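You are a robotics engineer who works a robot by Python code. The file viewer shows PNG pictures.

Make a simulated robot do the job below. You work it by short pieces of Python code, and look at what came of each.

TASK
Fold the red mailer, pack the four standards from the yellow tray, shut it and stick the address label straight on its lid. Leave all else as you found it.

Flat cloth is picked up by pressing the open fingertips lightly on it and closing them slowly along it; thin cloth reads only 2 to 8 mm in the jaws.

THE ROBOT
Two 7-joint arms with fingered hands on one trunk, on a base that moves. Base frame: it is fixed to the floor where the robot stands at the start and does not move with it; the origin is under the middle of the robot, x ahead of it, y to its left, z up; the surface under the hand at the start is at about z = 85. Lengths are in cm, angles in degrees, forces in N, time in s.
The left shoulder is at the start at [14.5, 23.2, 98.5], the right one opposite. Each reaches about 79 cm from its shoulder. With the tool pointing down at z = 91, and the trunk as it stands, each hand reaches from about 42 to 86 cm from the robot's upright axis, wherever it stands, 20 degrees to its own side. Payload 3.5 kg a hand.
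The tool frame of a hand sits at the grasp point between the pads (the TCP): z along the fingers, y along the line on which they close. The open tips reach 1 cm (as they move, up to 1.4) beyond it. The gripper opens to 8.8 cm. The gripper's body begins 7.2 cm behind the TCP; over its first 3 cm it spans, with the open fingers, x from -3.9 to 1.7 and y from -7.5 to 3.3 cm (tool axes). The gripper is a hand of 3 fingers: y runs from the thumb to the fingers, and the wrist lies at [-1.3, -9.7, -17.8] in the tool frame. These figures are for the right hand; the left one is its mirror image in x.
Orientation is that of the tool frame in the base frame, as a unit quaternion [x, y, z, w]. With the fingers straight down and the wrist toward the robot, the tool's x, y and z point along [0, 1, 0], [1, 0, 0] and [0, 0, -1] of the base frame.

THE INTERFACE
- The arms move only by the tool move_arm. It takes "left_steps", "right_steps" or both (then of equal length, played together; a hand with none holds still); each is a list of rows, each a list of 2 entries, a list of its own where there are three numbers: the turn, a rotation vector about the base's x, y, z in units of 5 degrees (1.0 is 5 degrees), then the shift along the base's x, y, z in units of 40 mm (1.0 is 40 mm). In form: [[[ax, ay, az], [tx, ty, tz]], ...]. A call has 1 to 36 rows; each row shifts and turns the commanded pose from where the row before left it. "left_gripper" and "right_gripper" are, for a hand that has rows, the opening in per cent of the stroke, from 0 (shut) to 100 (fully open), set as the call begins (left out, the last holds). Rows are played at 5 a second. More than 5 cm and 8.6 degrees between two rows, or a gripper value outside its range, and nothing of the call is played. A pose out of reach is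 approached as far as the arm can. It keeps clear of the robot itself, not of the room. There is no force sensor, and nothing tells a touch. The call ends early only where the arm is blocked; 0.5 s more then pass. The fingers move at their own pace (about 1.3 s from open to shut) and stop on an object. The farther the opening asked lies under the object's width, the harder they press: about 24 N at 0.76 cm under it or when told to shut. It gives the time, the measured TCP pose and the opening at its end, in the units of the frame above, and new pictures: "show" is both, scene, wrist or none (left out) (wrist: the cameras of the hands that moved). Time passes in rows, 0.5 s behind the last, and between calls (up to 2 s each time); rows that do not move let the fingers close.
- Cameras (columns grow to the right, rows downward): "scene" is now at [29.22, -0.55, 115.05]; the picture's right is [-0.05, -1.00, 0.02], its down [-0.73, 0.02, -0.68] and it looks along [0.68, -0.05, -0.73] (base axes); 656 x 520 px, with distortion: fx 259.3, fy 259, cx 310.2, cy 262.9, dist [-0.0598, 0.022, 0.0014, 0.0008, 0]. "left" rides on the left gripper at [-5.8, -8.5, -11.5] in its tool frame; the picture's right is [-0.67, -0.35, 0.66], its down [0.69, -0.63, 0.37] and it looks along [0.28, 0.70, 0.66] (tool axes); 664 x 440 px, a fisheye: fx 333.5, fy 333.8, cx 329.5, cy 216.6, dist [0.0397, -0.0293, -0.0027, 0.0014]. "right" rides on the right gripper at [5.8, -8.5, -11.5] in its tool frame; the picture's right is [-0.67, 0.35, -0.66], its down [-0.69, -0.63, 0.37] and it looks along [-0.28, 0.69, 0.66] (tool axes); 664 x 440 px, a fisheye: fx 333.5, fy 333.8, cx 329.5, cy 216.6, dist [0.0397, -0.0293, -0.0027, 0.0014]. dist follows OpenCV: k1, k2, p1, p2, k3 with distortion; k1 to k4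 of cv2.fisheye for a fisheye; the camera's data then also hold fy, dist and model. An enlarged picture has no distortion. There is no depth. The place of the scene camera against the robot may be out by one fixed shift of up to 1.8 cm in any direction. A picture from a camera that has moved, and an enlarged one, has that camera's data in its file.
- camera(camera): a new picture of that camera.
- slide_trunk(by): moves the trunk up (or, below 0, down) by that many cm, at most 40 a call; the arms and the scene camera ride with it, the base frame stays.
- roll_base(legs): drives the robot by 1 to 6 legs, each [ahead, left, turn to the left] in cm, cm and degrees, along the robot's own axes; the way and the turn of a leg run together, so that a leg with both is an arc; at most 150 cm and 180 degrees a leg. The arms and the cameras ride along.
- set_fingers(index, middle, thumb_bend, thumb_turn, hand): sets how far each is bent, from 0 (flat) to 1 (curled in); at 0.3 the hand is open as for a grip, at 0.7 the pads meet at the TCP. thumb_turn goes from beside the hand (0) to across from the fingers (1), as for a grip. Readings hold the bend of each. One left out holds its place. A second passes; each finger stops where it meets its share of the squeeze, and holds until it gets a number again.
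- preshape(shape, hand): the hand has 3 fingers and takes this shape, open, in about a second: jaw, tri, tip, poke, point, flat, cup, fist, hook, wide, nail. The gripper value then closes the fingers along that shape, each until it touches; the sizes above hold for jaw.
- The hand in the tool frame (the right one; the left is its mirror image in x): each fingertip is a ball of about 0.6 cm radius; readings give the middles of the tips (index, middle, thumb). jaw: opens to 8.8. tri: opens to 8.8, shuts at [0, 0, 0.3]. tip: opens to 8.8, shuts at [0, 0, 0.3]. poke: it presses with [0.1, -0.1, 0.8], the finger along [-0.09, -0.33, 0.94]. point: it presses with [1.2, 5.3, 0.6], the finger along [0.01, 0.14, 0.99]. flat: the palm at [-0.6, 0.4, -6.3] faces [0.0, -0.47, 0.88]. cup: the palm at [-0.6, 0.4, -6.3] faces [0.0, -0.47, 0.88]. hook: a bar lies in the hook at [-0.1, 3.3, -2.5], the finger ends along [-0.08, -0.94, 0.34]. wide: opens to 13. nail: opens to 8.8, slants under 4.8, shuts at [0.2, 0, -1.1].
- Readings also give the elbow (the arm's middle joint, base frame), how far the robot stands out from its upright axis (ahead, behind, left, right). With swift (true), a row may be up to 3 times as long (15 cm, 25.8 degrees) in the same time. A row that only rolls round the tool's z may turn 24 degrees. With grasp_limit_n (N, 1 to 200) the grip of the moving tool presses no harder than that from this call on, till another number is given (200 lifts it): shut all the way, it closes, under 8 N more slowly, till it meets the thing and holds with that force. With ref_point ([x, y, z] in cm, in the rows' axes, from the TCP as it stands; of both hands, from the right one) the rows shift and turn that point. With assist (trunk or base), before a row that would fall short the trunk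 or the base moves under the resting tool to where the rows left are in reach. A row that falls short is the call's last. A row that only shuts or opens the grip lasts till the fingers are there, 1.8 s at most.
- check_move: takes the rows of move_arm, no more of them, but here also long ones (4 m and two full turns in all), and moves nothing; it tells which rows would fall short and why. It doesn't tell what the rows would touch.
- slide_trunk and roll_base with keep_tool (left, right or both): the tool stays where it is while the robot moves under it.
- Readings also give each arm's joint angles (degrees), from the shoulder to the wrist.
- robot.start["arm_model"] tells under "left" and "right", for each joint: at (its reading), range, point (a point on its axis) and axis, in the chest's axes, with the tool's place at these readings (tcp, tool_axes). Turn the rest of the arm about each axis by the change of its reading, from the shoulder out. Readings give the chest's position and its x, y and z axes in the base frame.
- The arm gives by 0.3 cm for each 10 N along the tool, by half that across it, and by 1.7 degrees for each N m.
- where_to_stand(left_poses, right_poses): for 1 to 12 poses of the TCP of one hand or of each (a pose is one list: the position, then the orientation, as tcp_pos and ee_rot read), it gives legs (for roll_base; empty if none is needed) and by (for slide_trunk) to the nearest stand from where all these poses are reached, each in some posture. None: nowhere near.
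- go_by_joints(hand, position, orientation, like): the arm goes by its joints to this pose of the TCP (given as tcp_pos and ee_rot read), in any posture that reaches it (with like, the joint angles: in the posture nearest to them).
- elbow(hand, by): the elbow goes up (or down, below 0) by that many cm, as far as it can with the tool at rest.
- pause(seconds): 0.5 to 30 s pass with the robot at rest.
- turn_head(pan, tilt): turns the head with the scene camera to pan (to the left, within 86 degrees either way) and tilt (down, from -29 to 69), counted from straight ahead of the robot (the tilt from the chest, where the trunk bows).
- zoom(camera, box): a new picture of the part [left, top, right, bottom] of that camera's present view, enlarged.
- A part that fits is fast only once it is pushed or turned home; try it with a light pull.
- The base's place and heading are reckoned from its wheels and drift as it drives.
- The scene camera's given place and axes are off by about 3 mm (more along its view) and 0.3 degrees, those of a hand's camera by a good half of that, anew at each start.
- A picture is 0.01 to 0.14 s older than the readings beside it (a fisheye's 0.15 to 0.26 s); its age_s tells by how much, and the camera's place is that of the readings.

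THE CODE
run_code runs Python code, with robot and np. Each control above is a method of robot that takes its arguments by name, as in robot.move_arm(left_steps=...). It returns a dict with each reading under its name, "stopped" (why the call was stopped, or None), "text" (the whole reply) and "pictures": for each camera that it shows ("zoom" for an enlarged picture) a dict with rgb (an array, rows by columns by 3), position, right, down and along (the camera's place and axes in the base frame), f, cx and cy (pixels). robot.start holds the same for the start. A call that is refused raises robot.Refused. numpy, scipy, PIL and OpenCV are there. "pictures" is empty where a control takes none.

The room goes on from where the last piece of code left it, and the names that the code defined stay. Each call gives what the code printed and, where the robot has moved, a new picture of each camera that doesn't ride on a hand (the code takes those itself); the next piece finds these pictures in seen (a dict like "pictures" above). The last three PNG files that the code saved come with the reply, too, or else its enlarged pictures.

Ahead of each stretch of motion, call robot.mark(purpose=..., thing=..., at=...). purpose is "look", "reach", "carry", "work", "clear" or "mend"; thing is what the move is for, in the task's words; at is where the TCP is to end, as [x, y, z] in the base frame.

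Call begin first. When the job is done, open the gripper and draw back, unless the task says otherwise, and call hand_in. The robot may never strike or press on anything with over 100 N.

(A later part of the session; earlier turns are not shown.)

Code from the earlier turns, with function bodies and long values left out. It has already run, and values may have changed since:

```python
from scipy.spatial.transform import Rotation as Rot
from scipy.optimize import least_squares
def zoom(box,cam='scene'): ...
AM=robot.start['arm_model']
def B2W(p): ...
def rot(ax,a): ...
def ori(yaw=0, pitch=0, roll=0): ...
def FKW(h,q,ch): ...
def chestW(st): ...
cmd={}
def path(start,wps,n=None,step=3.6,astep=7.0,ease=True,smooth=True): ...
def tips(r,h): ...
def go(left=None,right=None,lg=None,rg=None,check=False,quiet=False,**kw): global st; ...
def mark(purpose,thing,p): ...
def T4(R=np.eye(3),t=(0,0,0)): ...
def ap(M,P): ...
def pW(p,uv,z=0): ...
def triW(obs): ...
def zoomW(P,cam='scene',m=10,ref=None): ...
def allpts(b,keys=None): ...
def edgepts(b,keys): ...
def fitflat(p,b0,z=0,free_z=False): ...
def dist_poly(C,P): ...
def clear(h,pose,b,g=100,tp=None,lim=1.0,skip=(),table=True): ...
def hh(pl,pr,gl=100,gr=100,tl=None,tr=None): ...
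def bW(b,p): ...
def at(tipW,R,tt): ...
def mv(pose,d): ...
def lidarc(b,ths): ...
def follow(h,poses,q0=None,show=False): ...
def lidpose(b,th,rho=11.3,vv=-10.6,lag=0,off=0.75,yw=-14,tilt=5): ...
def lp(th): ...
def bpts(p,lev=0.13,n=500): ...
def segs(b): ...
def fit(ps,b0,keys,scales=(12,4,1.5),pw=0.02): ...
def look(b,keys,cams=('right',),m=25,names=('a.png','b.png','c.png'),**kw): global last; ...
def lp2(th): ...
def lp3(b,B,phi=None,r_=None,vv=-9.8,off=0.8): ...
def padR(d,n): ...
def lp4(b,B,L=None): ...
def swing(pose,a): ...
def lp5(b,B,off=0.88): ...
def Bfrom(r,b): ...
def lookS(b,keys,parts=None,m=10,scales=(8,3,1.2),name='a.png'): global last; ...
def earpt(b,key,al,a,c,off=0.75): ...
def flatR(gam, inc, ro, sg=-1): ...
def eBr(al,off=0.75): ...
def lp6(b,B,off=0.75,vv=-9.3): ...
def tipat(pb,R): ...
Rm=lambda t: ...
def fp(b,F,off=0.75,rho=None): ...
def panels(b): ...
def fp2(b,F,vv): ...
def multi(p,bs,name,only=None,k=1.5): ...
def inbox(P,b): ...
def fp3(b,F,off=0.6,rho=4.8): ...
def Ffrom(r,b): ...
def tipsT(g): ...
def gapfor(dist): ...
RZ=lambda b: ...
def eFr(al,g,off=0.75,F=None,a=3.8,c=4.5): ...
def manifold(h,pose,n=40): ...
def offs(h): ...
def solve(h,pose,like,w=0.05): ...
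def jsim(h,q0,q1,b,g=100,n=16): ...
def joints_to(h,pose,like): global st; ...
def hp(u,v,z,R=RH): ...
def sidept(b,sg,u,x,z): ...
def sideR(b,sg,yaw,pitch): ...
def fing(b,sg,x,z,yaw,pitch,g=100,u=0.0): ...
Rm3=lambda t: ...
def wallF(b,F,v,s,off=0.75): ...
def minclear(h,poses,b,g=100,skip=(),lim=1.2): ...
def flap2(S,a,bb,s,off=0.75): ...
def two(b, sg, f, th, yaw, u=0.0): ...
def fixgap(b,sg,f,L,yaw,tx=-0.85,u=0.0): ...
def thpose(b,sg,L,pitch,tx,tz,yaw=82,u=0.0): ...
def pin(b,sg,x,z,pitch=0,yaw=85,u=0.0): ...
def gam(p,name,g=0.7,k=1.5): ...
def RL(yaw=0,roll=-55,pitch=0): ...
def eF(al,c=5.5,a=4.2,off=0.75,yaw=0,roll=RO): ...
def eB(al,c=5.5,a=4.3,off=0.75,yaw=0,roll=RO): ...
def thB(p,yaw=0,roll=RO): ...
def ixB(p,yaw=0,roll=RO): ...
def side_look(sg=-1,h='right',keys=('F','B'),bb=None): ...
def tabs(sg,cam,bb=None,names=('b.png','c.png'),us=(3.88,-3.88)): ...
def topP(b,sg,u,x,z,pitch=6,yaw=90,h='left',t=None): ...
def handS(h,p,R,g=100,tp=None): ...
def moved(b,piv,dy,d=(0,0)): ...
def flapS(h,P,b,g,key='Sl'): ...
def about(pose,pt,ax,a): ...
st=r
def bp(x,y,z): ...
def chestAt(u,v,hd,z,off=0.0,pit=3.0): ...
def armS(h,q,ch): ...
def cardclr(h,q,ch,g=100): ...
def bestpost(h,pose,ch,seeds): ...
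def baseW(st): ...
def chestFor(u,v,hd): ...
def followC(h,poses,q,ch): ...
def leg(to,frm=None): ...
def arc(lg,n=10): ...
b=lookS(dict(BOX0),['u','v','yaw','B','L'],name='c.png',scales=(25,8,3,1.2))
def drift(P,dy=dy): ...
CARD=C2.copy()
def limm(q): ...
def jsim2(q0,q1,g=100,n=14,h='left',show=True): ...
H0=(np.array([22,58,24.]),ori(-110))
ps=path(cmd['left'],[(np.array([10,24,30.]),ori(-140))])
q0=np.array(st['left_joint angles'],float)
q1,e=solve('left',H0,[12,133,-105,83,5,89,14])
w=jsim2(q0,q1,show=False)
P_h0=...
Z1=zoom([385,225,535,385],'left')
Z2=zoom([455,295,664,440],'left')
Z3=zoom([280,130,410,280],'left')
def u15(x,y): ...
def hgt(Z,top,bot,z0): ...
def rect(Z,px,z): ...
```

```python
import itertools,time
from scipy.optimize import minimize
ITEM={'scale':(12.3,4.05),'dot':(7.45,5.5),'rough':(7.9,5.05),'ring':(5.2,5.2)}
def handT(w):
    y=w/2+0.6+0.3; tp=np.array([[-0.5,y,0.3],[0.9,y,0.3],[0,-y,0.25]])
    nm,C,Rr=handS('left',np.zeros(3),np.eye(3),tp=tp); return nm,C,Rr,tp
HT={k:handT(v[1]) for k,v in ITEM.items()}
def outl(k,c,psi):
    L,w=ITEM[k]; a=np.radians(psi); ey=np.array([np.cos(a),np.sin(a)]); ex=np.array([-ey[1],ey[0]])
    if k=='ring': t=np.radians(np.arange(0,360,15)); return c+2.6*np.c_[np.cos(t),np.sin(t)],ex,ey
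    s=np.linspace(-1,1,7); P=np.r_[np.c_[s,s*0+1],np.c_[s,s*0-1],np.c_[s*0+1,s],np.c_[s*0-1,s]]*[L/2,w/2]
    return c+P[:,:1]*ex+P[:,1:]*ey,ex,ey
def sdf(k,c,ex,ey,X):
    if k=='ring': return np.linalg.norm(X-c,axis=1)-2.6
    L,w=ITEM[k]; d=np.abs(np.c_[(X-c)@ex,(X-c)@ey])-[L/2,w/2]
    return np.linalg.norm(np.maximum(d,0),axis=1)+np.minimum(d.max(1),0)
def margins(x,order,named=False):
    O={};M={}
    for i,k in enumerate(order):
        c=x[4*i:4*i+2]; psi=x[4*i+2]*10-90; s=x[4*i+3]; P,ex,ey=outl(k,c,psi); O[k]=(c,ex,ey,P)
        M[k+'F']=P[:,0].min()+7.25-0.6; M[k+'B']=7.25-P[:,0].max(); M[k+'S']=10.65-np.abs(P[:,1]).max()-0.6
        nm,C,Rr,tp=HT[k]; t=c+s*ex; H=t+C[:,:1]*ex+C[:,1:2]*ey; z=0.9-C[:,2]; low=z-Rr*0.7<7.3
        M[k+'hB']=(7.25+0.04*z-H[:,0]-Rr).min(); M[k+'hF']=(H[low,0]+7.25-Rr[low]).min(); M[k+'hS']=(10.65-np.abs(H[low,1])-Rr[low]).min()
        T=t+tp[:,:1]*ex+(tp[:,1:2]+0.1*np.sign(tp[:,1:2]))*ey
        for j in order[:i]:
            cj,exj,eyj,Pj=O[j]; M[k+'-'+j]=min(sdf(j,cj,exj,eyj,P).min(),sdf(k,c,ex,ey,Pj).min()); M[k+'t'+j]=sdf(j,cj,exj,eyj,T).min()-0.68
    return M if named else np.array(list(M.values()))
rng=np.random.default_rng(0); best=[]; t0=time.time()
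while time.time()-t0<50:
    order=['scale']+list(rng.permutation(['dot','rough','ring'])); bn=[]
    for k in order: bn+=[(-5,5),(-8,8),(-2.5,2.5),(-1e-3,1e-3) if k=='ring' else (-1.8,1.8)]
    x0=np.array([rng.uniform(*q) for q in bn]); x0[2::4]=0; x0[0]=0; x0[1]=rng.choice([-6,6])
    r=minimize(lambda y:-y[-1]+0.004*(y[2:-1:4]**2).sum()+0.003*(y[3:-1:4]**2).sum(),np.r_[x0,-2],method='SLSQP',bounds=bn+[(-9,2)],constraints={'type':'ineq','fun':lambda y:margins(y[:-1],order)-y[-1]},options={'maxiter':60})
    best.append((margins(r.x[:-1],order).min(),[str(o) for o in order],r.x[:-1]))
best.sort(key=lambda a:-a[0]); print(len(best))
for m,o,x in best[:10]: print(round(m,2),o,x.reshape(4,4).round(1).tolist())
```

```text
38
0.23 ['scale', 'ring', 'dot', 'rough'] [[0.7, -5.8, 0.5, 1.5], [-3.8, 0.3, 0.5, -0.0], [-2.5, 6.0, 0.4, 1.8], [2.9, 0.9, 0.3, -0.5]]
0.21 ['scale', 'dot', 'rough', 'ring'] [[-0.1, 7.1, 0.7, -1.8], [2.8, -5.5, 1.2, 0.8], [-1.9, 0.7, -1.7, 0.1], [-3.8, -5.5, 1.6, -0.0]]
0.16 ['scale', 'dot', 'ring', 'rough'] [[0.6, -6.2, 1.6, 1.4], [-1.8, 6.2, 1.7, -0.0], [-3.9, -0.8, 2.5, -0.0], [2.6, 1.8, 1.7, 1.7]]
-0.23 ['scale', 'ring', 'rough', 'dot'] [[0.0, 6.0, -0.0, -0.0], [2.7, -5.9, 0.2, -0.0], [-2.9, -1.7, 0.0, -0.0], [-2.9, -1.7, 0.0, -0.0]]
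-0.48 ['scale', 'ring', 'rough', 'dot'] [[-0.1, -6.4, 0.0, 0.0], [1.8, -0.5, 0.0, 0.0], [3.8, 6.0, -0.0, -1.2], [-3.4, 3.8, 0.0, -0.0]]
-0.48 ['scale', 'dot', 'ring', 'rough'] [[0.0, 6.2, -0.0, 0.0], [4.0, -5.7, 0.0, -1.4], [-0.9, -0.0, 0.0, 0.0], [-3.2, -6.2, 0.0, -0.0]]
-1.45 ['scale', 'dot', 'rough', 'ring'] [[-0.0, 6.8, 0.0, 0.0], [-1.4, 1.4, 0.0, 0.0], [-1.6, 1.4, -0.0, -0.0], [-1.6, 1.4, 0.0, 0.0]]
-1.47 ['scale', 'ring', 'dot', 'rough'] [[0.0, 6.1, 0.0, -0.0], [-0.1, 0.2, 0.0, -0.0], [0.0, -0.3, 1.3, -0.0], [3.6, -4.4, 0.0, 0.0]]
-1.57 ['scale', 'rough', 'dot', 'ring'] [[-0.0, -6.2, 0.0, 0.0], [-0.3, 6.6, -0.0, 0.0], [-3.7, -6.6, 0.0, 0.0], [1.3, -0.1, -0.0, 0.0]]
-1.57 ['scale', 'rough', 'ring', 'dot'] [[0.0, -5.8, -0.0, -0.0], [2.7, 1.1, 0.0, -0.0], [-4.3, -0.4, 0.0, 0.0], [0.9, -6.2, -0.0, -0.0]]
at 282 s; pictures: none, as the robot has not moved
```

```python
ITEM['stack']=(7.9,5.5); HT['stack']=handT(5.5)
best=[]; t0=time.time()
while time.time()-t0<35:
    order=list(rng.permutation(['scale','stack','ring'])); bn=[]
    for k in order: bn+=[(-5,5),(-8,8),(-2.,2.),(-1e-3,1e-3) if k=='ring' else (-1.5,1.5)]
    x0=np.array([rng.uniform(*q) for q in bn]); x0[2::4]=rng.normal(0,.3,3); x0[1::4]=rng.permutation([-5.5,0,5.5]); x0[0::4]*=0.5
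    r=minimize(lambda y:-y[-1]+0.02*(y[2:-1:4]**2).sum()+0.01*(y[3:-1:4]**2).sum(),np.r_[x0,-2],method='SLSQP',bounds=bn+[(-9,2)],constraints={'type':'ineq','fun':lambda y:margins(y[:-1],order)-y[-1]},options={'maxiter':60})
    best.append((margins(r.x[:-1],order).min(),[str(o) for o in order],r.x[:-1]))
best.sort(key=lambda a:-a[0]); print(len(best)); lastm=9
for m,o,x in best[:40]:
    if abs(m-lastm)>0.004: print(round(m,2),o,x.reshape(-1,4).round(1).tolist())
    lastm=m
```

```text
62
0.8 ['ring', 'scale', 'stack'] [[3.0, 0.8, 1.1, -0.0], [0.3, 6.3, -0.0, -1.5], [-1.6, -4.7, -0.8, -0.3]]
0.76 ['ring', 'scale', 'stack'] [[-3.3, 0.1, 0.0, 0.0], [0.3, -5.2, 0.1, 0.2], [2.5, 5.6, -0.0, -1.2]]
0.74 ['stack', 'ring', 'scale'] [[1.9, -5.4, 2.0, 1.4], [-3.3, 1.1, -0.5, -0.0], [0.3, 6.3, -0.2, 0.3]]
0.7 ['ring', 'scale', 'stack'] [[3.7, -5.0, 1.7, 0.0], [0.3, 6.4, -0.3, 0.6], [-1.4, -0.2, 1.6, -1.0]]
0.68 ['scale', 'ring', 'stack'] [[0.3, -5.3, 0.3, 0.5], [3.7, 6.0, 1.7, -0.0], [-1.3, 1.3, -1.9, -1.4]]
0.67 ['stack', 'scale', 'ring'] [[-1.5, -5.1, -1.4, -1.5], [0.3, 6.4, 0.4, -0.5], [3.7, -0.2, 1.7, -0.0]]
0.65 ['scale', 'stack', 'ring'] [[0.3, -5.3, 0.5, 0.5], [-1.5, 1.2, -1.5, -1.5], [3.7, 6.0, 1.7, -0.0]]
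0.58 ['stack', 'ring', 'scale'] [[-1.7, 6.0, 1.1, -0.6], [3.7, -0.7, 1.6, -0.0], [0.3, -5.4, -0.8, -1.1]]
0.56 ['scale', 'stack', 'ring'] [[0.3, -5.5, 0.9, 1.0], [2.7, 5.8, 0.0, -1.2], [-3.5, 0.9, 0.3, -0.0]]
0.55 ['scale', 'stack', 'ring'] [[0.3, 6.7, 0.8, -0.9], [2.7, -0.2, 0.0, -1.2], [-3.5, -5.1, -0.0, -0.0]]
0.54 ['stack', 'ring', 'scale'] [[-1.7, -5.2, -1.0, -1.5], [3.8, 6.1, 1.7, -0.0], [0.3, 1.5, -1.0, -0.5]]
0.53 ['stack', 'ring', 'scale'] [[-0.6, -5.1, -0.5, -0.8], [-3.5, 6.0, 0.0, -0.0], [0.3, 1.5, 1.1, 1.5]]
0.52 ['stack', 'ring', 'scale'] [[-2.1, -5.1, -0.2, -0.4], [-3.5, 6.0, -0.0, -0.0], [0.3, 1.5, 1.1, 1.5]]
0.52 ['ring', 'scale', 'stack'] [[-3.5, 6.0, 0.0, 0.0], [0.3, 1.6, 1.2, 0.3], [2.5, -5.1, 0.7, 0.3]]
0.51 ['stack', 'ring', 'scale'] [[1.7, -5.1, -0.0, -0.1], [-3.5, 6.0, -0.0, 0.0], [0.3, 1.6, 1.2, 1.4]]
0.48 ['stack', 'ring', 'scale'] [[2.8, 1.4, 0.0, -1.2], [-3.6, 6.1, 0.0, -0.0], [0.4, -5.5, -0.0, 0.0]]
0.46 ['stack', 'scale', 'ring'] [[-2.2, 5.9, -0.0, 0.0], [0.1, -5.5, -0.3, -0.1], [3.9, 1.1, 1.7, -0.0]]
0.45 ['ring', 'stack', 'scale'] [[3.9, 6.2, 1.7, -0.0], [-2.2, 1.4, 0.0, 0.0], [0.1, -5.5, -0.0, -0.0]]
0.45 ['stack', 'scale', 'ring'] [[2.8, 1.4, -0.0, -1.3], [0.6, -5.5, -0.1, 0.6], [-3.6, 6.1, 0.7, -0.0]]
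0.44 ['ring', 'scale', 'stack'] [[-3.6, -5.2, -0.0, -0.0], [0.5, -0.6, -0.7, 0.1], [2.4, 5.9, 1.0, 0.8]]
at 282 s; pictures: none, as the robot has not moved
```

```python
def simL(ps,q=None,g=85,item=None,show=False,bb=None):
    bb=bb or b; ch=chestW(st); q=np.array(st['left_joint angles'] if q is None else q,float); o=offs('left')
    qs=followC('left',[(p-o,R) for p,R in ps],q,ch); w={'card':(99,0),'armbox':(99,0),'err':0,'dq':0}; PN=[P for n,P in panels(bb).items() if n in ('L','T','Wl','Wr')]
    for i,((qq,e),(p,R)) in enumerate(zip(qs,ps)):
        c=cardclr('left',qq,ch,g); S,r,pts=armS('left',qq,ch); a=min((dist_poly(S,P)-r).min() for P in PN)
        if c<w['card'][0]: w['card']=(round(float(c),1),i)
        if a<w['armbox'][0]: w['armbox']=(round(float(a),1),i)
        w['err']=max(w['err'],round(float(e),2)); w['dq']=max(w['dq'],round(float(np.abs(qq-q).max()))); q=qq
        if show: print(i,p.round(1),qq.round(),round(c,1),round(a,1),'elb',pts[3].round())
    print(len(ps),'rows',w,'end q',q.round(),minclear('left',ps,bb,g,skip=('base',),lim=2.0)); return q
A1=(np.array([19.65,47.7,8.]),ori(-180))
ps=path(cmd['left'],[A1]); qe=simL(ps,show=True); go(left=ps,check=True)
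qe=simL(path(A1,[(np.array([19.65,47.6,0.9]),ori(-180))]),qe)
```

```text
0 [21.9 57.5 23.3] [  12.  131. -105.   83.    5.   90.   10.] 11.8 43.6 elb [ 4. 60. 58.]
1 [21.7 56.6 21.8] [  13.  129. -103.   82.    1.   90.    8.] 11.1 43.6 elb [ 5. 60. 57.]
2 [21.5 55.7 20.4] [  13.  127. -101.   80.   -3.   90.    6.] 10.7 43.5 elb [ 6. 60. 56.]
3 [21.3 54.7 18.9] [ 14. 124. -99.  79.  -7.  89.   4.] 10.5 43.4 elb [ 7. 60. 55.]
4 [21.  53.8 17.5] [ 15. 122. -96.  78. -12.  89.   2.] 10.6 43.3 elb [ 7. 59. 54.]
5 [20.8 52.8 16. ] [ 15. 119. -94.  77. -16.  89.   1.] 10.8 43.1 elb [ 8. 59. 53.]
6 [20.6 51.9 14.5] [ 16. 117. -91.  75. -21.  89.  -0.] 10.9 42.8 elb [ 8. 59. 51.]
7 [20.4 51.  13.1] [ 17. 114. -89.  74. -27.  89.  -1.] 11.2 41.3 elb [ 9. 58. 50.]
8 [20.2 50.  11.6] [ 19. 111. -88.  73. -32.  90.  -3.] 11.7 39.4 elb [ 9. 58. 49.]
9 [20.  49.1 10.2] [ 20. 108. -86.  71. -38.  90.  -4.] 12.3 37.5 elb [10. 57. 47.]
10 [19.8 48.2  8.7] [ 22. 105. -85.  70. -44.  91.  -5.] 11.3 35.6 elb [10. 56. 46.]
11 [19.6 47.7  8. ] [ 23. 104. -85.  69. -47.  91.  -6.] 10.8 34.6 elb [10. 56. 45.]
12 rows {'card': (10.5, 3), 'armbox': (34.6, 11), 'err': 0, 'dq': 6} end q [ 23. 104. -85.  69. -47.  91.  -6.] {}
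12 rows: every row is in reach
left fingertips at the last pose, as now bent (base frame): [[82.5, 34.0, 93.3], [82.0, 32.7, 93.3], [90.3, 30.1, 93.4]]
4 rows {'card': (6.4, 3), 'armbox': (32.9, 3), 'err': 0, 'dq': 4} end q [ 20.  92. -86.  58. -45.  89.  -8.] {'idxtip/table': (0.47, 3), 'midtip/table': (0.42, 3), 'thtip/table': (0.55, 3), 'idx/table': (0.92, 3), 'mid/table': (0.87, 3), 'th/table': (1.19, 3)}
at 282 s; pictures: scene
```

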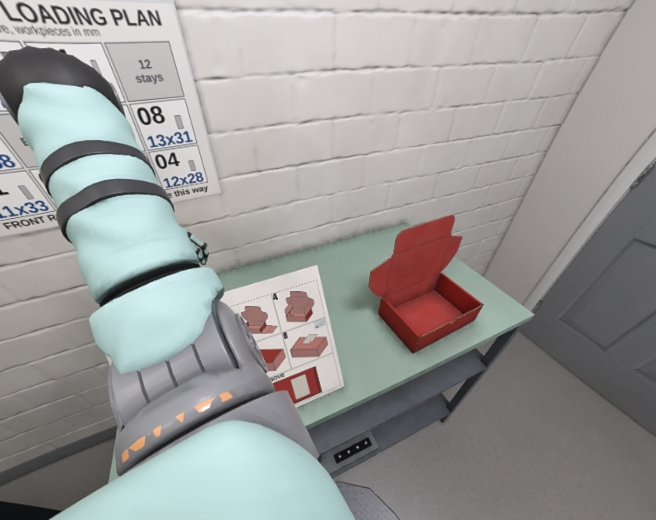

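```python
A1=(np.array([19.65,47.7,7.]),ori(-180))
mark('reach','ring gauge standard',(19.65,47.6,0.9))
go(left=path(cmd['left'],[A1]),lg=80)
P_a1=robot.camera(camera='left')['pictures']['left']; gam(P_a1,'a.png',0.9,1.5)
Z4=zoomW([[16,43.5,0],[23.5,43.5,0],[16,51.5,0],[23.5,51.5,0],[19,47,2]],cam='left',m=8,ref=P_a1); gam(Z4,'b.png',0.8,1.5)
```

```text
left tcp [19.65 47.64  6.96] err [ 0.   -0.06 -0.04] aerr [ 0.1 -0.2  0.1] gap 6.84 bend [0.38, 0.38, 0.4, 0.98] elbow [10. 56. 45.] q [ 21. 102. -83.  68. -46.  90.  -6.]
    tips [[15.53, 48.09, 6.66], [15.5, 46.65, 6.67], [23.75, 47.63, 6.83]]
right tcp [-53.37  18.95  22.92] err [ 0.16  0.12 -0.08] aerr [ 0.1  0.1 -0. ] gap 6.05 bend [0.42, 0.42, 0.43, 0.99] elbow [-90.  27.  37.] q [ 50.  70. -42. 130. 122. -76.  -3.]
    tips [[-49.74, 19.88, 22.53], [-49.58, 18.51, 22.64], [-56.99, 18.44, 22.71]]
t 284.8 chest [-43.95  55.08  40.62]
at 285 s; pictures: scene, a.png, b.png
```

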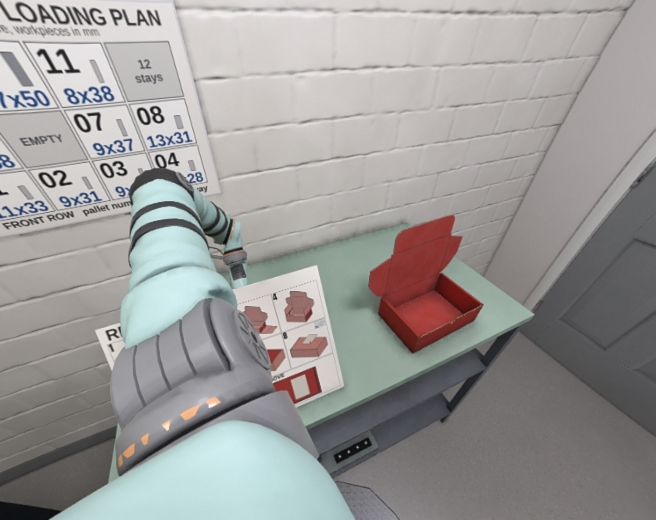

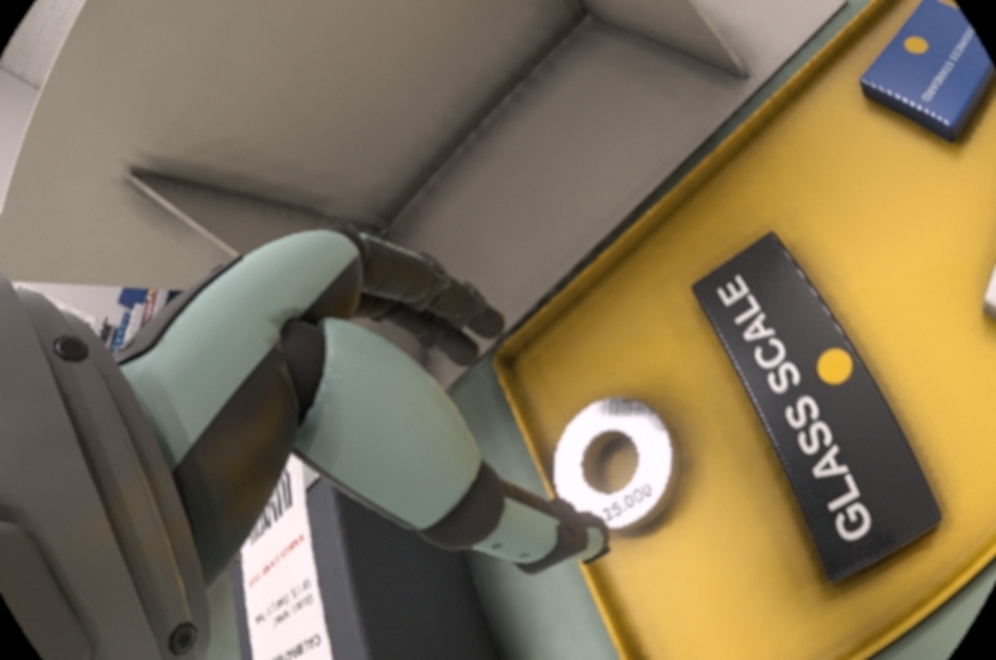

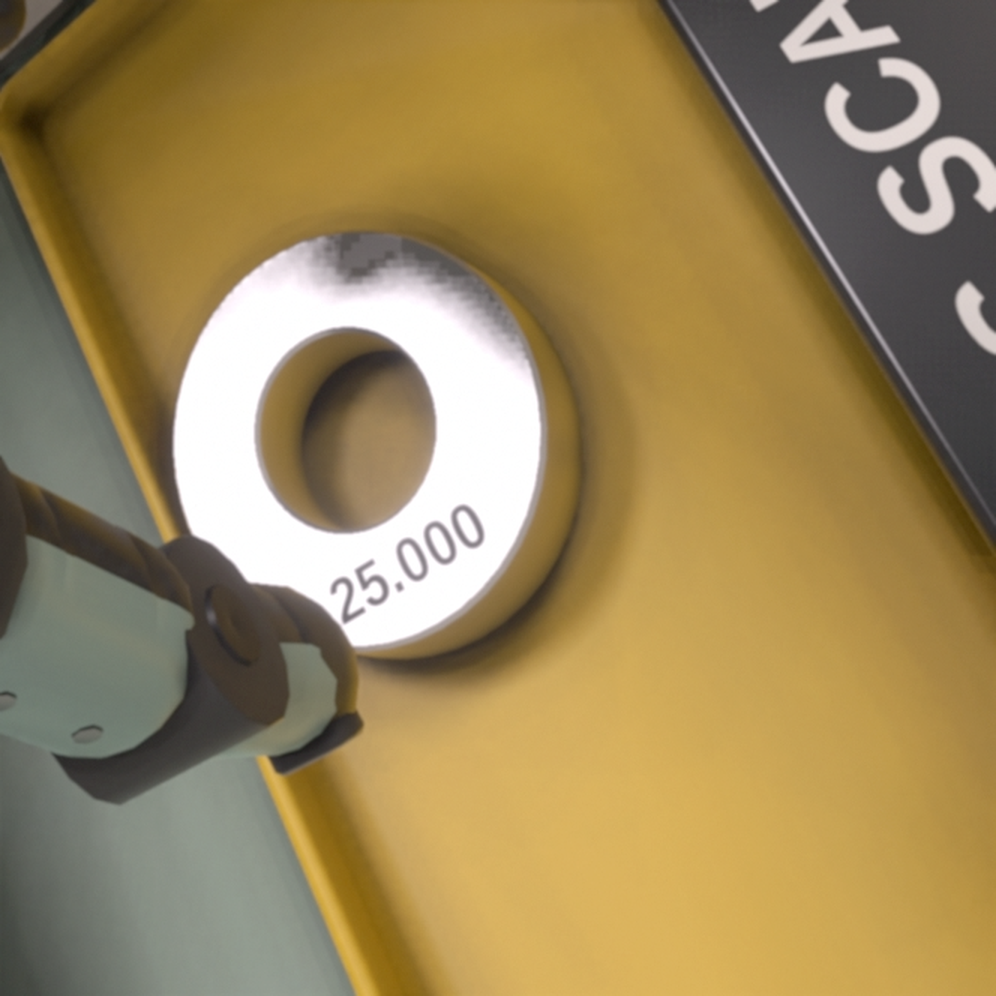

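```python
print('ring',triW([(Z1,u15(195,196)),(Z4,u15(346,431))]))
for z in (1.0,1.3,1.6):
    I=np.array([pW(Z4,u15(*q),z) for q in [(259,432),(436,420),(350,329),(340,534)]]); E=np.array([pW(Z4,u15(*q),z) for q in [(173,445),(546,430),(365,232),(360,654)]])
    print(z,I.mean(0).round(2),np.linalg.norm(I[0]-I[1]).round(2),np.linalg.norm(I[2]-I[3]).round(2),E.mean(0).round(2),np.linalg.norm(E[0]-E[1]).round(2),np.linalg.norm(E[2]-E[3]).round(2))
print('h',hgt(Z4,(546,430),(580,448),-.2),hgt(Z4,(259,425),(302,447),-.2))
print('scale dot',triW([(Z1,u15(453,536)),(P_a1,u15(834,366))]))
print('rough dot',triW([(Z2,u15(519,147)),(P_a1,u15(916,45))]))
for a_,b_ in (((552,206),(693,286)),((729,348),(772,233)),((268,792),(940,518)),((140,622),(832,582))): print(triW([(Z1,u15(*a_)),(P_a1,u15(*b_))]))
print('rough h',hgt(P_a1,(861,81),(863,95),-.2),hgt(P_a1,(953,127),(949,141),-.2))
print('tray corner',triW([(P_h0,(888/2,388/2)),(P_a1,u15(494,353))]))
```

```text
ring (array([19.73, 47.04,  0.5 ]), [0.1, 0.1])
1.0 [19.98 47.32  1.  ] 2.55 2.6 [20.13 47.37  1.  ] 5.33 5.29
1.3 [20.12 47.42  1.3 ] 2.51 2.56 [20.26 47.47  1.3 ] 5.24 5.2
1.6 [20.26 47.53  1.6 ] 2.47 2.51 [20.4  47.57  1.6 ] 5.15 5.11
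h (np.float64(0.9), np.float64(0.04), array([21.54, 49.39, -0.2 ])) (np.float64(1.0), np.float64(0.1), array([19.25, 46.22, -0.2 ]))
scale dot (array([22.89, 55.92,  0.97]), [0.16, 0.16])
rough dot (array([16.48, 70.62,  0.96]), [0.2, 0.2])
(array([16.23, 54.24,  0.77]), [0.18, 0.18])
(array([17.1 , 58.16,  0.68]), [0.16, 0.16])
(array([29.25, 55.42,  0.88]), [0.17, 0.17])
(array([28.43, 51.43,  0.82]), [0.21, 0.21])
rough h (np.float64(0.7), np.float64(0.06), array([15.36, 67.1 , -0.2 ])) (np.float64(0.75), np.float64(0.2), array([20.27, 67.26, -0.2 ]))
tray corner (array([10.85, 44.81,  0.68]), [0.06, 0.06])
at 285 s; pictures: none, as the robot has not moved
```

```python
print(tipsT(60),tipsT(45))
G1=(np.array([19.95,47.55,0.8]),ori(-180,pitch=1.0))
print([ (G1[0]+G1[1]@(t*[-1,1,1])).round(2) for t in tipsT(60)])
go(left=path(cmd['left'],[G1],n=4))
r=go(left=[G1],lg=30,grasp_limit_n=12)
pl=robot.camera(camera='left')['pictures']['left']; gam(pl,'a.png',0.9,1.5)
```

```text
[[ 0.5   3.24  0.31]
 [-0.92  3.28  0.36]
 [ 0.   -3.32  0.21]] [[ 0.5   2.58  0.33]
 [-0.92  2.62  0.38]
 [ 0.   -2.66  0.23]]
[array([16.71, 48.05,  0.55]), array([16.66, 46.63,  0.5 ]), array([23.27, 47.55,  0.53])]
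left tcp [19.82 47.44  0.79] err [-0.13 -0.11 -0.01] aerr [0.  0.1 0. ] gap 6.84 bend [0.38, 0.38, 0.4, 0.98] elbow [10. 54. 38.] q [ 19.  90. -83.  55. -47.  92. -10.]
    tips [[15.7, 47.9, 0.58], [15.66, 46.46, 0.6], [23.99, 47.47, 0.49]]
right tcp [-53.37  18.95  22.91] err [ 0.16  0.12 -0.09] aerr [0. 0. 0.] gap 6.05 bend [0.42, 0.42, 0.43, 0.99] elbow [-90.  27.  37.] q [ 50.  70. -42. 130. 122. -76.  -3.]
    tips [[-49.74, 19.88, 22.53], [-49.59, 18.51, 22.64], [-57.0, 18.44, 22.69]]
t 286.1 chest [-43.96  55.08  40.62]
left tcp [19.92 47.53  0.79] err [-0.03 -0.02 -0.01] aerr [-0. -0.  0.] gap 4.55 bend [0.49, 0.49, 0.5, 1.0] elbow [11. 54. 38.] q [ 19.  90. -83.  56. -47.  92. -10.]
    tips [[17.07, 48.0, 0.5], [17.02, 46.49, 0.54], [22.83, 47.48, 0.48]]
right tcp [-53.34  18.95  22.9 ] err [ 0.19  0.12 -0.1 ] aerr [ 0.1  0.1 -0. ] gap 6.05 bend [0.42, 0.42, 0.43, 0.99] elbow [-90.  27.  37.] q [ 50.  70. -42. 130. 122. -76.  -3.]
    tips [[-49.71, 19.88, 22.51], [-49.56, 18.51, 22.62], [-56.97, 18.44, 22.69]]
t 287.3 chest [-43.96  55.1   40.62]
at 287 s; pictures: scene, a.png
```

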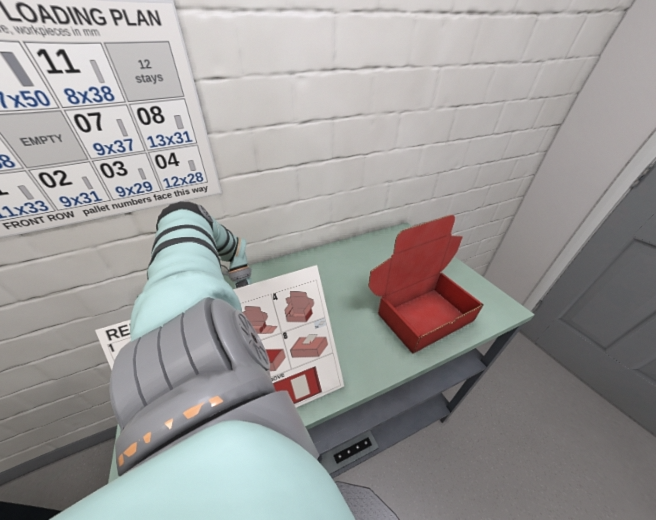

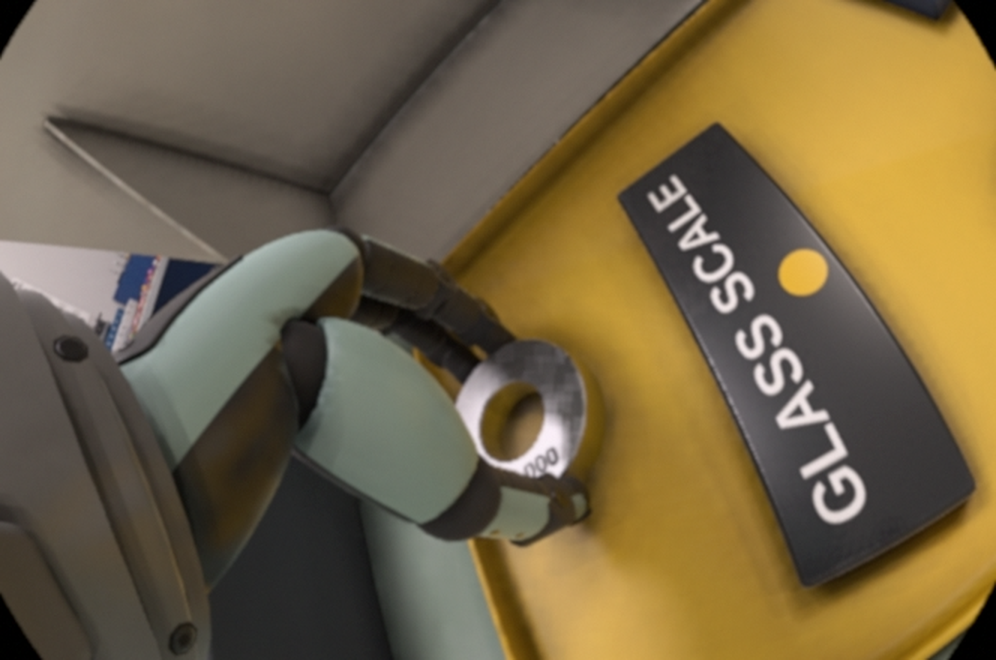

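```python
def inB(u,v,z): return np.array([b['u'],b['v'],0])+rot('z',b['yaw'])@np.array([u,v,z],float)
V=lambda *a: np.array(a,float)
Pp=inB(-3.0,-0.1,0.78); Rb=ori(-90+b['yaw'],pitch=1.0)
L1=(V(19.9,47.5,5),G1[1])
wps=[L1,(V(19,45,14),ori(-170,1)),(V(16,35,21),ori(-145,1)),(V(6,21.5,24.5),ori(-112,1)),(V(-4,8,19),ori(-92,1)),(Pp+[0,0.3,8],Rb),(Pp,Rb)]
ps=path(cmd['left'],wps,step=3.3); qe=simL(ps,g=50,show=True); go(left=ps,check=True)
Z=zoomW([[17,44.5,0],[23.5,44.5,0],[17,50.5,0],[23.5,50.5,0],[19,47,2]],cam='left',m=8); gam(Z,'b.png',0.7,1.5)
```

```text
0 [19.9 47.5  2.4] [ 20.  93. -83.  58. -47.  92.  -9.] 7.2 33.2 elb [11. 55. 40.]
1 [19.9 47.5  5.5] [ 20.  99. -83.  63. -47.  93.  -8.] 9.3 34.0 elb [11. 55. 43.]
2 [19.7 47.   8.8] [ 21. 104. -82.  68. -46.  93.  -4.] 11.3 34.8 elb [10. 56. 45.]
3 [19.3 46.  11.9] [ 22. 109. -81.  72. -44.  94.   0.] 11.0 35.2 elb [10. 57. 48.]
4 [18.9 44.7 14.4] [ 24. 112. -80.  75. -43.  94.   5.] 9.5 35.3 elb [ 9. 57. 50.]
5 [18.4 42.7 16.6] [ 25. 115. -78.  78. -40.  92.  14.] 8.6 35.0 elb [ 9. 58. 51.]
6 [17.7 40.1 18.5] [ 27. 117. -75.  81. -37.  88.  24.] 7.5 34.2 elb [ 8. 58. 52.]
7 [16.8 37.1 20.1] [ 28. 118. -72.  84. -35.  83.  35.] 6.5 33.0 elb [ 8. 58. 53.]
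8 [15.8 34.5 21.2] [ 30. 119. -70.  87. -33.  77.  46.] 5.5 31.7 elb [ 8. 58. 53.]
9 [14.3 32.  22.1] [ 31. 120. -67.  92. -32.  70.  58.] 4.3 30.2 elb [ 7. 58. 54.]
10 [12.5 29.5 23. ] [ 31. 121. -63.  96. -31.  61.  71.] 4.3 28.6 elb [ 7. 58. 54.]
11 [10.5 27.  23.7] [ 30. 121. -59. 101. -32.  53.  85.] 5.3 26.6 elb [ 7. 58. 54.]
12 [ 8.4 24.5 24.3] [ 29. 121. -52. 106. -37.  45. 102.] 4.5 24.4 elb [ 7. 58. 54.]
13 [ 6.4 22.1 24.5] [ 25. 119. -45. 109. -48.  39. 123.] 5.6 22.2 elb [ 8. 57. 54.]
14 [ 4.5 19.6 24.3] [ 26. 113. -39. 111. -66.  38. 145.] 7.9 19.9 elb [ 9. 56. 52.]
15 [ 2.4 17.1 23.7] [ 31. 106. -39. 112. -86.  43. 164.] 9.7 17.6 elb [10. 54. 48.]
16 [ 0.2 14.6 22.8] [  17.   84.  -10.  111. -117.   68.  170.] 6.8 15.2 elb [10. 52. 38.]
17 [-1.7 12.2 21.6] [  22.   70.   -8.  111. -136.   83.  170.] 0.7 13.2 elb [ 9. 49. 32.]
18 [-3.2  9.8 20.2] [  26.   60.   -9.  109. -149.   90.  170.] -3.2 11.5 elb [ 7. 46. 28.]
19 [-4.1  7.6 18.7] [  28.   54.  -10.  105. -157.   93.  170.] -4.0 9.9 elb [ 5. 43. 26.]
20 [-4.7  5.2 16.8] [  31.   50.  -13.  100. -160.   91.  170.] -3.3 7.9 elb [ 3. 42. 25.]
21 [-5.2  2.8 14.3] [  33.   45.  -15.   93. -162.   87.  170.] -2.4 6.0 elb [ 2. 40. 24.]
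22 [-5.6  0.9 11.5] [  35.   42.  -17.   86. -162.   82.  170.] -1.6 4.8 elb [ 0. 39. 23.]
23 [-5.7  0.1  8.7] [  35.   39.  -18.   81. -162.   77.  170.] -1.1 4.4 elb [-1. 38. 22.]
24 [-5.7 -0.1  5.7] [  33.   37.  -18.   77. -162.   72.  170.] -0.9 4.4 elb [-2. 39. 21.]
25 [-5.7 -0.2  2.5] [  33.   34.  -18.   73. -162.   66.  170.] -0.5 4.0 elb [-3. 39. 20.]
26 [-5.7 -0.2  0.8] [  32.   33.  -18.   70. -162.   63.  170.] -0.2 4.0 elb [-4. 39. 20.]
27 rows {'card': (-4.0, 19), 'armbox': (4.0, 25), 'err': 0.55, 'dq': 31} end q [  32.   33.  -18.   70. -162.   63.  170.] {'idxtip/table': (0.32, 26), 'midtip/table': (0.27, 26), 'thtip/table': (0.3, 26), 'idx/table': (0.72, 26), 'mid/table': (0.68, 26), 'th/table': (0.95, 26)}
27 rows: every row is in reach
left fingertips at the last pose, as now bent (base frame): [[42.8, -4.9, 86.0], [44.2, -5.5, 86.1], [45.4, 0.3, 86.0]]
at 287 s; pictures: scene, b.png
```

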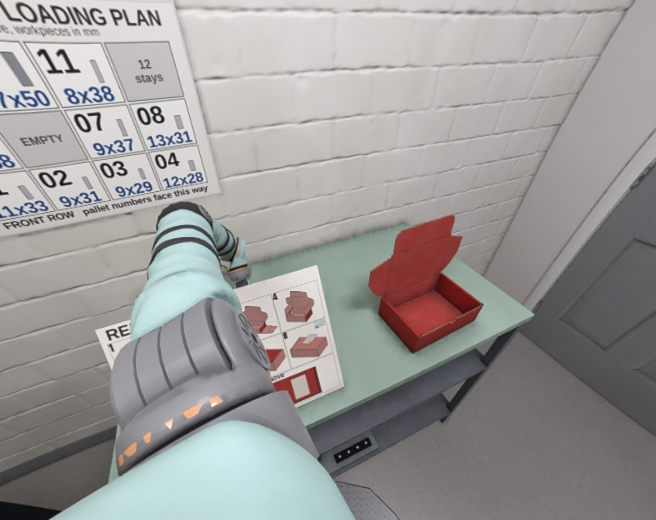

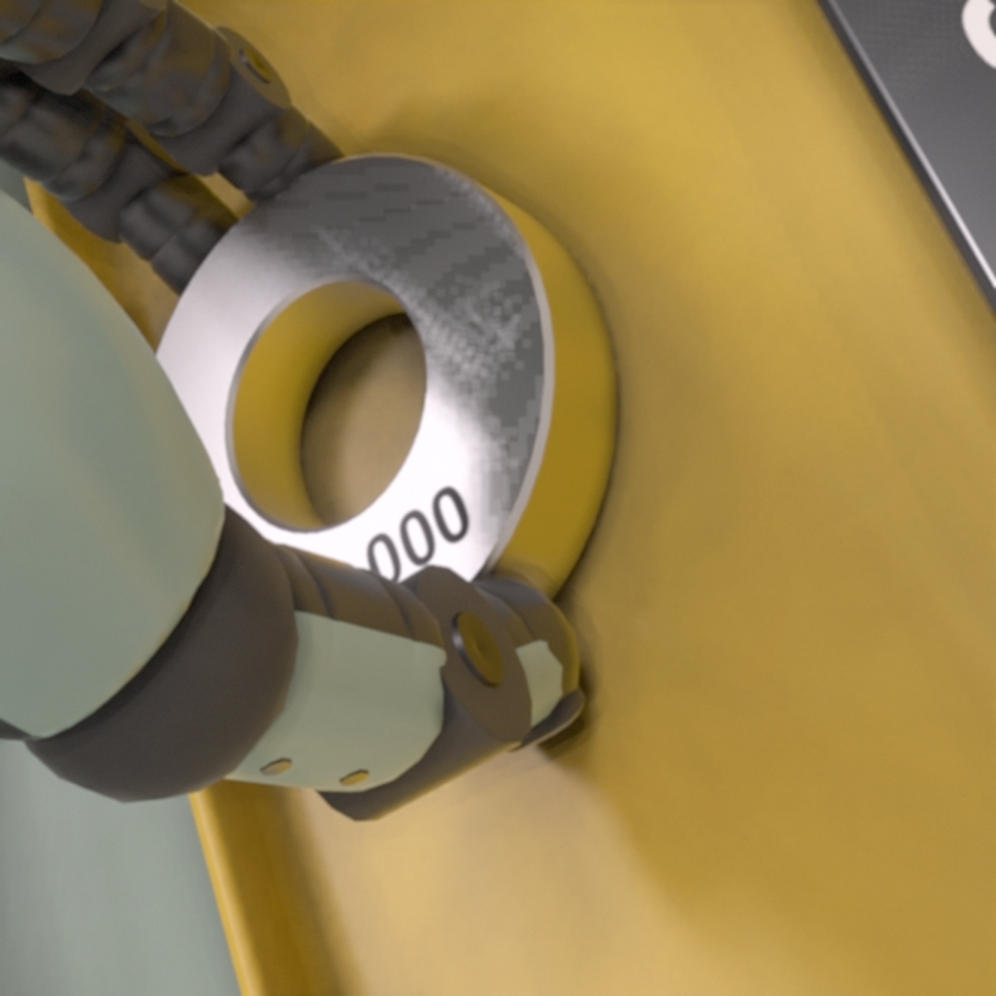

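```python
def family(pose,q0,j=2,vals=range(-145,-60,10),show=True):
    ch=chestW(st); o=offs('left'); out=[]; q=np.array(q0,float); lo,hi=np.array(AM['left']['range']).T
    for v in vals:
        def f(x):
            a,R,_=FKW('left',x,ch); return np.r_[a-(pose[0]-o),20*Rot.from_matrix(R@pose[1].T).as_rotvec(),0.2*(x[j]-v)]
        s=least_squares(f,np.clip(q,lo+2.1,hi-2.1),bounds=(lo+2,hi-2),max_nfev=80); q=s.x; e=np.linalg.norm(s.fun[:6])
        if show: print('  ',q.round(),round(e,2),'card',round(cardclr('left',q,ch,50),1),'elb',FKW('left',q,ch)[2][3].round())
        out.append((q.copy(),e))
    return out
for yaw in (-110,-90):
  for z in (12,0.8):
    print(yaw,z); family((Pp*[1,1,0]+[0,0,z],ori(yaw,1)),[90,55,-140,75,10,30,80],vals=range(-140,-85,10))
```

```text
-110 12
   [ 101.   55. -140.   77.    6.   12.  110.] 0.0 card 14.3 elb [-1. 30. 49.]
   [  96.   59. -130.   78.  -30.   13.  139.] 0.0 card 13.1 elb [ 1. 31. 48.]
   [  91.   62. -120.   78.  -54.   17.  156.] 0.0 card 11.9 elb [ 2. 32. 46.]
   [  86.   64. -110.   78.  -70.   22.  164.] 0.0 card 10.6 elb [ 3. 33. 45.]
   [  80.   65. -100.   78.  -81.   27.  167.] 0.0 card 9.3 elb [ 4. 34. 43.]
   [ 74.  66. -90.  78. -89.  32. 168.] 0.0 card 7.9 elb [ 4. 35. 41.]
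-110 0.8
   [  85.   45. -140.   63.   48.   15.   69.] 0.0 card 9.8 elb [-3. 27. 40.]
   [  81.   48. -130.   63.   21.   11.   90.] 0.0 card 8.3 elb [-2. 29. 40.]
   [  77.   51. -120.   63.  -16.   11.  120.] 0.0 card 6.8 elb [-1. 30. 38.]
   [  73.   53. -110.   63.  -46.   13.  142.] 0.0 card 5.4 elb [ 0. 31. 37.]
   [  68.   54. -100.   63.  -66.   18.  153.] 0.0 card 3.9 elb [ 1. 32. 36.]
   [ 63.  54. -90.  63. -79.  22. 158.] 0.0 card 2.5 elb [ 2. 33. 34.]
-90 12
   [ 103.   55. -140.   85.   63.  -11.   82.] 0.0 card 15.2 elb [-2. 30. 50.]
   [  98.   59. -130.   85.   71.  -17.   70.] 0.0 card 13.9 elb [ 0. 31. 49.]
   [  93.   62. -120.   85.   74.  -23.   64.] 0.0 card 12.6 elb [ 2. 32. 47.]
   [  87.   64. -110.   85.   75.  -29.   61.] 0.0 card 11.2 elb [ 3. 33. 45.]
   [  81.   66. -100.   85.   75.  -34.   58.] 0.0 card 9.7 elb [ 4. 34. 43.]
   [ 74.  66. -90.  85.  75. -39.  56.] 0.0 card 8.3 elb [ 4. 35. 41.]
-90 0.8
   [  88.   44. -140.   71.    2.   -9.  144.] 0.0 card 11.0 elb [-4. 27. 42.]
   [  84.   48. -130.   71.   33.  -11.  105.] 0.0 card 9.4 elb [-2. 28. 41.]
   [  79.   51. -120.   71.   49.  -15.   83.] 0.0 card 7.6 elb [-1. 30. 39.]
   [  74.   53. -110.   71.   57.  -19.   71.] 0.0 card 6.0 elb [ 1. 31. 38.]
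   [  69.   55. -100.   71.   61.  -24.   63.] 0.0 card 4.3 elb [ 1. 32. 36.]
   [ 63.  55. -90.  71.  62. -29.  57.] 0.0 card 2.8 elb [ 2. 33. 34.]
at 287 s; pictures: none, as the robot has not moved
```

```python
def itemPts(k,s=0):
    L,w=ITEM[k]; t=np.linspace(-1,1,5); P=np.r_[np.c_[t,t*0+1],np.c_[t,t*0-1],np.c_[t*0+1,t],np.c_[t*0-1,t]]*[L/2,w/2]-[s,0]
    if k=='ring': a=np.radians(np.arange(0,360,30)); P=2.6*np.c_[np.cos(a),np.sin(a)]
    return np.c_[P,np.full(len(P),0.45)]
def boxd(X,lo,hi): return np.linalg.norm(np.maximum(np.maximum(np.array(lo)-X,X-np.array(hi)),0),axis=1)
def clearQ(q,g=50,item=None,bb=None):
    bb=bb or b; ch=chestW(st); p,R,pts=FKW('left',q,ch); p=p+offs('left'); nm,C,Rr=handS('left',p,R,g); S,r,_=armS('left',q,ch)
    if item is not None: C=np.r_[C,p+item@R.T]; Rr=np.r_[Rr,np.full(len(item),0.55)]
    X=np.r_[C,S]; rr=np.r_[Rr,r]; PN=panels(bb)
    return dict(card=(dist_poly(X,CARD)-rr).min(),box=min((dist_poly(X,PN[n])-rr).min() for n in PN if 'slot' not in n and n!='base' and n[0]!='e'),disp=(boxd(X,[11,25,-1],[27,38.5,8.8])-rr).min(),low=(C[:,2]-Rr).min()),p,R
def jsim3(q0,q1,g=50,item=None,n=18,show=False):
    W_={}
    for t in np.linspace(0,1,n):
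        d,p,R=clearQ(q0*(1-t)+q1*t,g,item); tilt=np.degrees(np.arccos(-R[2,2]))
        if show: print(round(t,2),p.round(),'tilt',round(tilt),{k:round(float(v),1) for k,v in d.items()})
        d['-tilt']=-tilt
        for k,v in d.items(): W_[k]=round(float(min(W_.get(k,99),v)),1)
    return W_
it=itemPts('ring'); res=[]
for zl,yl,vl in ((12,-180,47.5),(18,-170,46),(22,-160,44)):
    ps=path(cmd['left'],[L1,(V(19.5,vl,zl),ori(yl,1))]); q0=followC('left',[(p-offs('left'),R) for p,R in ps],np.array(st['left_joint angles'],float),chestW(st))[-1][0]
    for zh in (12,16,20):
        for q1,e in family((Pp*[1,1,0]+[0,0,zh],Rb),[93,62,-120,85,74,-23,64],vals=(-125,-110),show=False):
            print(zl,zh,q0.round(),q1.round(),jsim3(q0,q1,item=it))
```

```text
12 12 [ 22. 109. -81.  72. -50.  97.  -6.] [  96.   61. -125.   85.   71.  -21.   71.] {'card': 0.9, 'box': -1.7, 'disp': -0.8, 'low': 3.9, '-tilt': -19.8}
12 12 [ 22. 109. -81.  72. -50.  97.  -6.] [  87.   64. -110.   86.   73.  -30.   64.] {'card': 1.1, 'box': -1.2, 'disp': -0.7, 'low': 4.8, '-tilt': -24.8}
12 16 [ 22. 109. -81.  72. -50.  97.  -6.] [ 101.   64. -125.   88.   81.  -25.   63.] {'card': 2.1, 'box': -1.3, 'disp': -0.7, 'low': 5.5, '-tilt': -24.3}
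12 16 [ 22. 109. -81.  72. -50.  97.  -6.] [  92.   67. -110.   88.   81.  -34.   60.] {'card': 2.6, 'box': -1.3, 'disp': -0.7, 'low': 6.2, '-tilt': -28.2}
12 20 [ 22. 109. -81.  72. -50.  97.  -6.] [ 106.   66. -125.   90.   90.  -28.   56.] {'card': 3.4, 'box': -1.3, 'disp': -0.7, 'low': 6.6, '-tilt': -28.5}
12 20 [ 22. 109. -81.  72. -50.  97.  -6.] [  96.   70. -110.   90.   88.  -37.   56.] {'card': 3.9, 'box': -1.2, 'disp': -0.6, 'low': 7.1, '-tilt': -31.5}
18 12 [ 24. 117. -79.  76. -45. 100.   1.] [  96.   61. -125.   85.   71.  -21.   71.] {'card': 1.7, 'box': -1.2, 'disp': -0.6, 'low': 7.2, '-tilt': -20.9}
18 12 [ 24. 117. -79.  76. -45. 100.   1.] [  87.   64. -110.   86.   73.  -30.   64.] {'card': 2.2, 'box': -1.3, 'disp': 0.7, 'low': 8.6, '-tilt': -25.1}
18 16 [ 24. 117. -79.  76. -45. 100.   1.] [ 101.   64. -125.   88.   81.  -25.   63.] {'card': 3.1, 'box': -1.2, 'disp': 1.1, 'low': 9.6, '-tilt': -25.3}
18 16 [ 24. 117. -79.  76. -45. 100.   1.] [  92.   67. -110.   88.   81.  -34.   60.] {'card': 3.7, 'box': -1.3, 'disp': 1.9, 'low': 10.6, '-tilt': -28.5}
18 20 [ 24. 117. -79.  76. -45. 100.   1.] [ 106.   66. -125.   90.   90.  -28.   56.] {'card': 4.5, 'box': -1.1, 'disp': 2.4, 'low': 11.2, '-tilt': -29.3}
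18 20 [ 24. 117. -79.  76. -45. 100.   1.] [  96.   70. -110.   90.   88.  -37.   56.] {'card': 5.1, 'box': -1.2, 'disp': 3.2, 'low': 12.0, '-tilt': -31.8}
22 12 [ 25. 121. -77.  77. -41. 100.  12.] [  96.   61. -125.   85.   71.  -21.   71.] {'card': 2.4, 'box': -1.1, 'disp': 2.2, 'low': 8.9, '-tilt': -22.0}
22 12 [ 25. 121. -77.  77. -41. 100.  12.] [  87.   64. -110.   86.   73.  -30.   64.] {'card': 3.0, 'box': -1.5, 'disp': 3.7, 'low': 10.2, '-tilt': -25.4}
22 16 [ 25. 121. -77.  77. -41. 100.  12.] [ 101.   64. -125.   88.   81.  -25.   63.] {'card': 3.9, 'box': -1.1, 'disp': 4.4, 'low': 12.0, '-tilt': -26.1}
22 16 [ 25. 121. -77.  77. -41. 100.  12.] [  92.   67. -110.   88.   81.  -34.   60.] {'card': 4.4, 'box': -1.2, 'disp': 5.3, 'low': 13.3, '-tilt': -28.7}
22 20 [ 25. 121. -77.  77. -41. 100.  12.] [ 106.   66. -125.   90.   90.  -28.   56.] {'card': 5.3, 'box': -1.4, 'disp': 5.8, 'low': 14.4, '-tilt': -30.0}
22 20 [ 25. 121. -77.  77. -41. 100.  12.] [  96.   70. -110.   90.   88.  -37.   56.] {'card': 5.9, 'box': -1.1, 'disp': 6.6, 'low': 15.4, '-tilt': -31.9}
at 287 s; pictures: none, as the robot has not moved
```

```python
res=[]; chn=chestW(st); on=offs('left'); qc=np.array(st['left_joint angles'],float)
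for zl,yl,vl in ((14,-175,47),(20,-165,45)):
    ps=path(cmd['left'],[L1,(V(19.5,vl,zl),ori(yl,1))]); q0=followC('left',[(p-on,R) for p,R in ps],qc,chn)[-1][0]
    for P in ((-6,12,20),(-9,10,18),(-4,16,22),(-9,14,20),(-6,12,24),(-11,8,18)):
      for yaw in (-92,-112):
        for q1,e in family((V(*P),ori(yaw,1)),[100,72,-120,100,90,-30,50],vals=(-120,-100),show=False):
            w=jsim3(q0,q1,item=it,n=14); res.append((min(w['card'],w['box'],w['disp']),zl,P,yaw,q1.round().astype(int).tolist(),w))
for r in sorted(res,key=lambda x:-x[0])[:16]: print(r)
```

```text
(-0.3, 20, (-4, 16, 22), -92, [89, 101, -100, 126, 77, -44, 60], {'card': -0.1, 'box': -0.3, 'disp': 7.5, 'low': 16.3, '-tilt': -31.2})
(-0.5, 14, (-6, 12, 20), -112, [87, 92, -100, 113, 98, -33, 20], {'card': 2.9, 'box': -0.5, 'disp': 2.1, 'low': 10.9, '-tilt': -39.5})
(-0.5, 20, (-9, 10, 18), -112, [86, 85, -100, 112, 88, -32, 31], {'card': 2.8, 'box': -0.5, 'disp': 6.2, 'low': 15.0, '-tilt': -36.1})
(-0.5, 20, (-4, 16, 22), -112, [105, 100, -120, 119, 104, -31, 11], {'card': 0.9, 'box': -0.5, 'disp': 8.2, 'low': 17.0, '-tilt': -42.1})
(-0.5, 20, (-9, 14, 20), -112, [104, 91, -120, 121, 84, -28, 35], {'card': 0.5, 'box': -0.5, 'disp': 6.5, 'low': 15.3, '-tilt': -34.2})
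(-0.5, 20, (-6, 12, 24), -92, [111, 92, -120, 120, 80, -42, 63], {'card': 0.3, 'box': -0.5, 'disp': 6.9, 'low': 15.7, '-tilt': -30.9})
(-0.6, 14, (-6, 12, 20), -92, [104, 89, -120, 119, 69, -38, 70], {'card': 1.2, 'box': -0.6, 'disp': 0.8, 'low': 9.6, '-tilt': -25.2})
(-0.6, 14, (-4, 16, 22), -112, [88, 101, -100, 119, 104, -35, 13], {'card': 1.2, 'box': -0.6, 'disp': 2.9, 'low': 11.7, '-tilt': -42.2})
(-0.6, 14, (-9, 14, 20), -112, [104, 91, -120, 121, 84, -28, 35], {'card': 0.8, 'box': -0.6, 'disp': 1.6, 'low': 10.4, '-tilt': -33.4})
(-0.6, 14, (-9, 14, 20), -112, [87, 93, -100, 121, 86, -35, 34], {'card': 1.0, 'box': -0.6, 'disp': 1.8, 'low': 10.6, '-tilt': -35.5})
(-0.6, 14, (-6, 12, 24), -92, [111, 92, -120, 120, 80, -42, 63], {'card': 1.1, 'box': -0.6, 'disp': 1.8, 'low': 10.6, '-tilt': -30.2})
(-0.6, 14, (-6, 12, 24), -92, [94, 94, -100, 120, 82, -48, 62], {'card': 1.5, 'box': -0.6, 'disp': 2.0, 'low': 10.8, '-tilt': -32.5})
(-0.6, 14, (-6, 12, 24), -112, [109, 92, -120, 113, 108, -33, 15], {'card': 3.3, 'box': -0.6, 'disp': 2.5, 'low': 11.3, '-tilt': -41.8})
(-0.6, 20, (-6, 12, 20), -92, [88, 91, -100, 120, 72, -44, 67], {'card': 0.3, 'box': -0.6, 'disp': 6.2, 'low': 15.0, '-tilt': -28.7})
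(-0.6, 20, (-6, 12, 20), -112, [87, 92, -100, 113, 98, -33, 20], {'card': 2.1, 'box': -0.6, 'disp': 7.5, 'low': 16.3, '-tilt': -40.0})
(-0.6, 20, (-9, 10, 18), -92, [86, 83, -100, 117, 67, -46, 76], {'card': 0.6, 'box': -0.6, 'disp': 4.6, 'low': 13.4, '-tilt': -25.7})
at 287 s; pictures: none, as the robot has not moved
```

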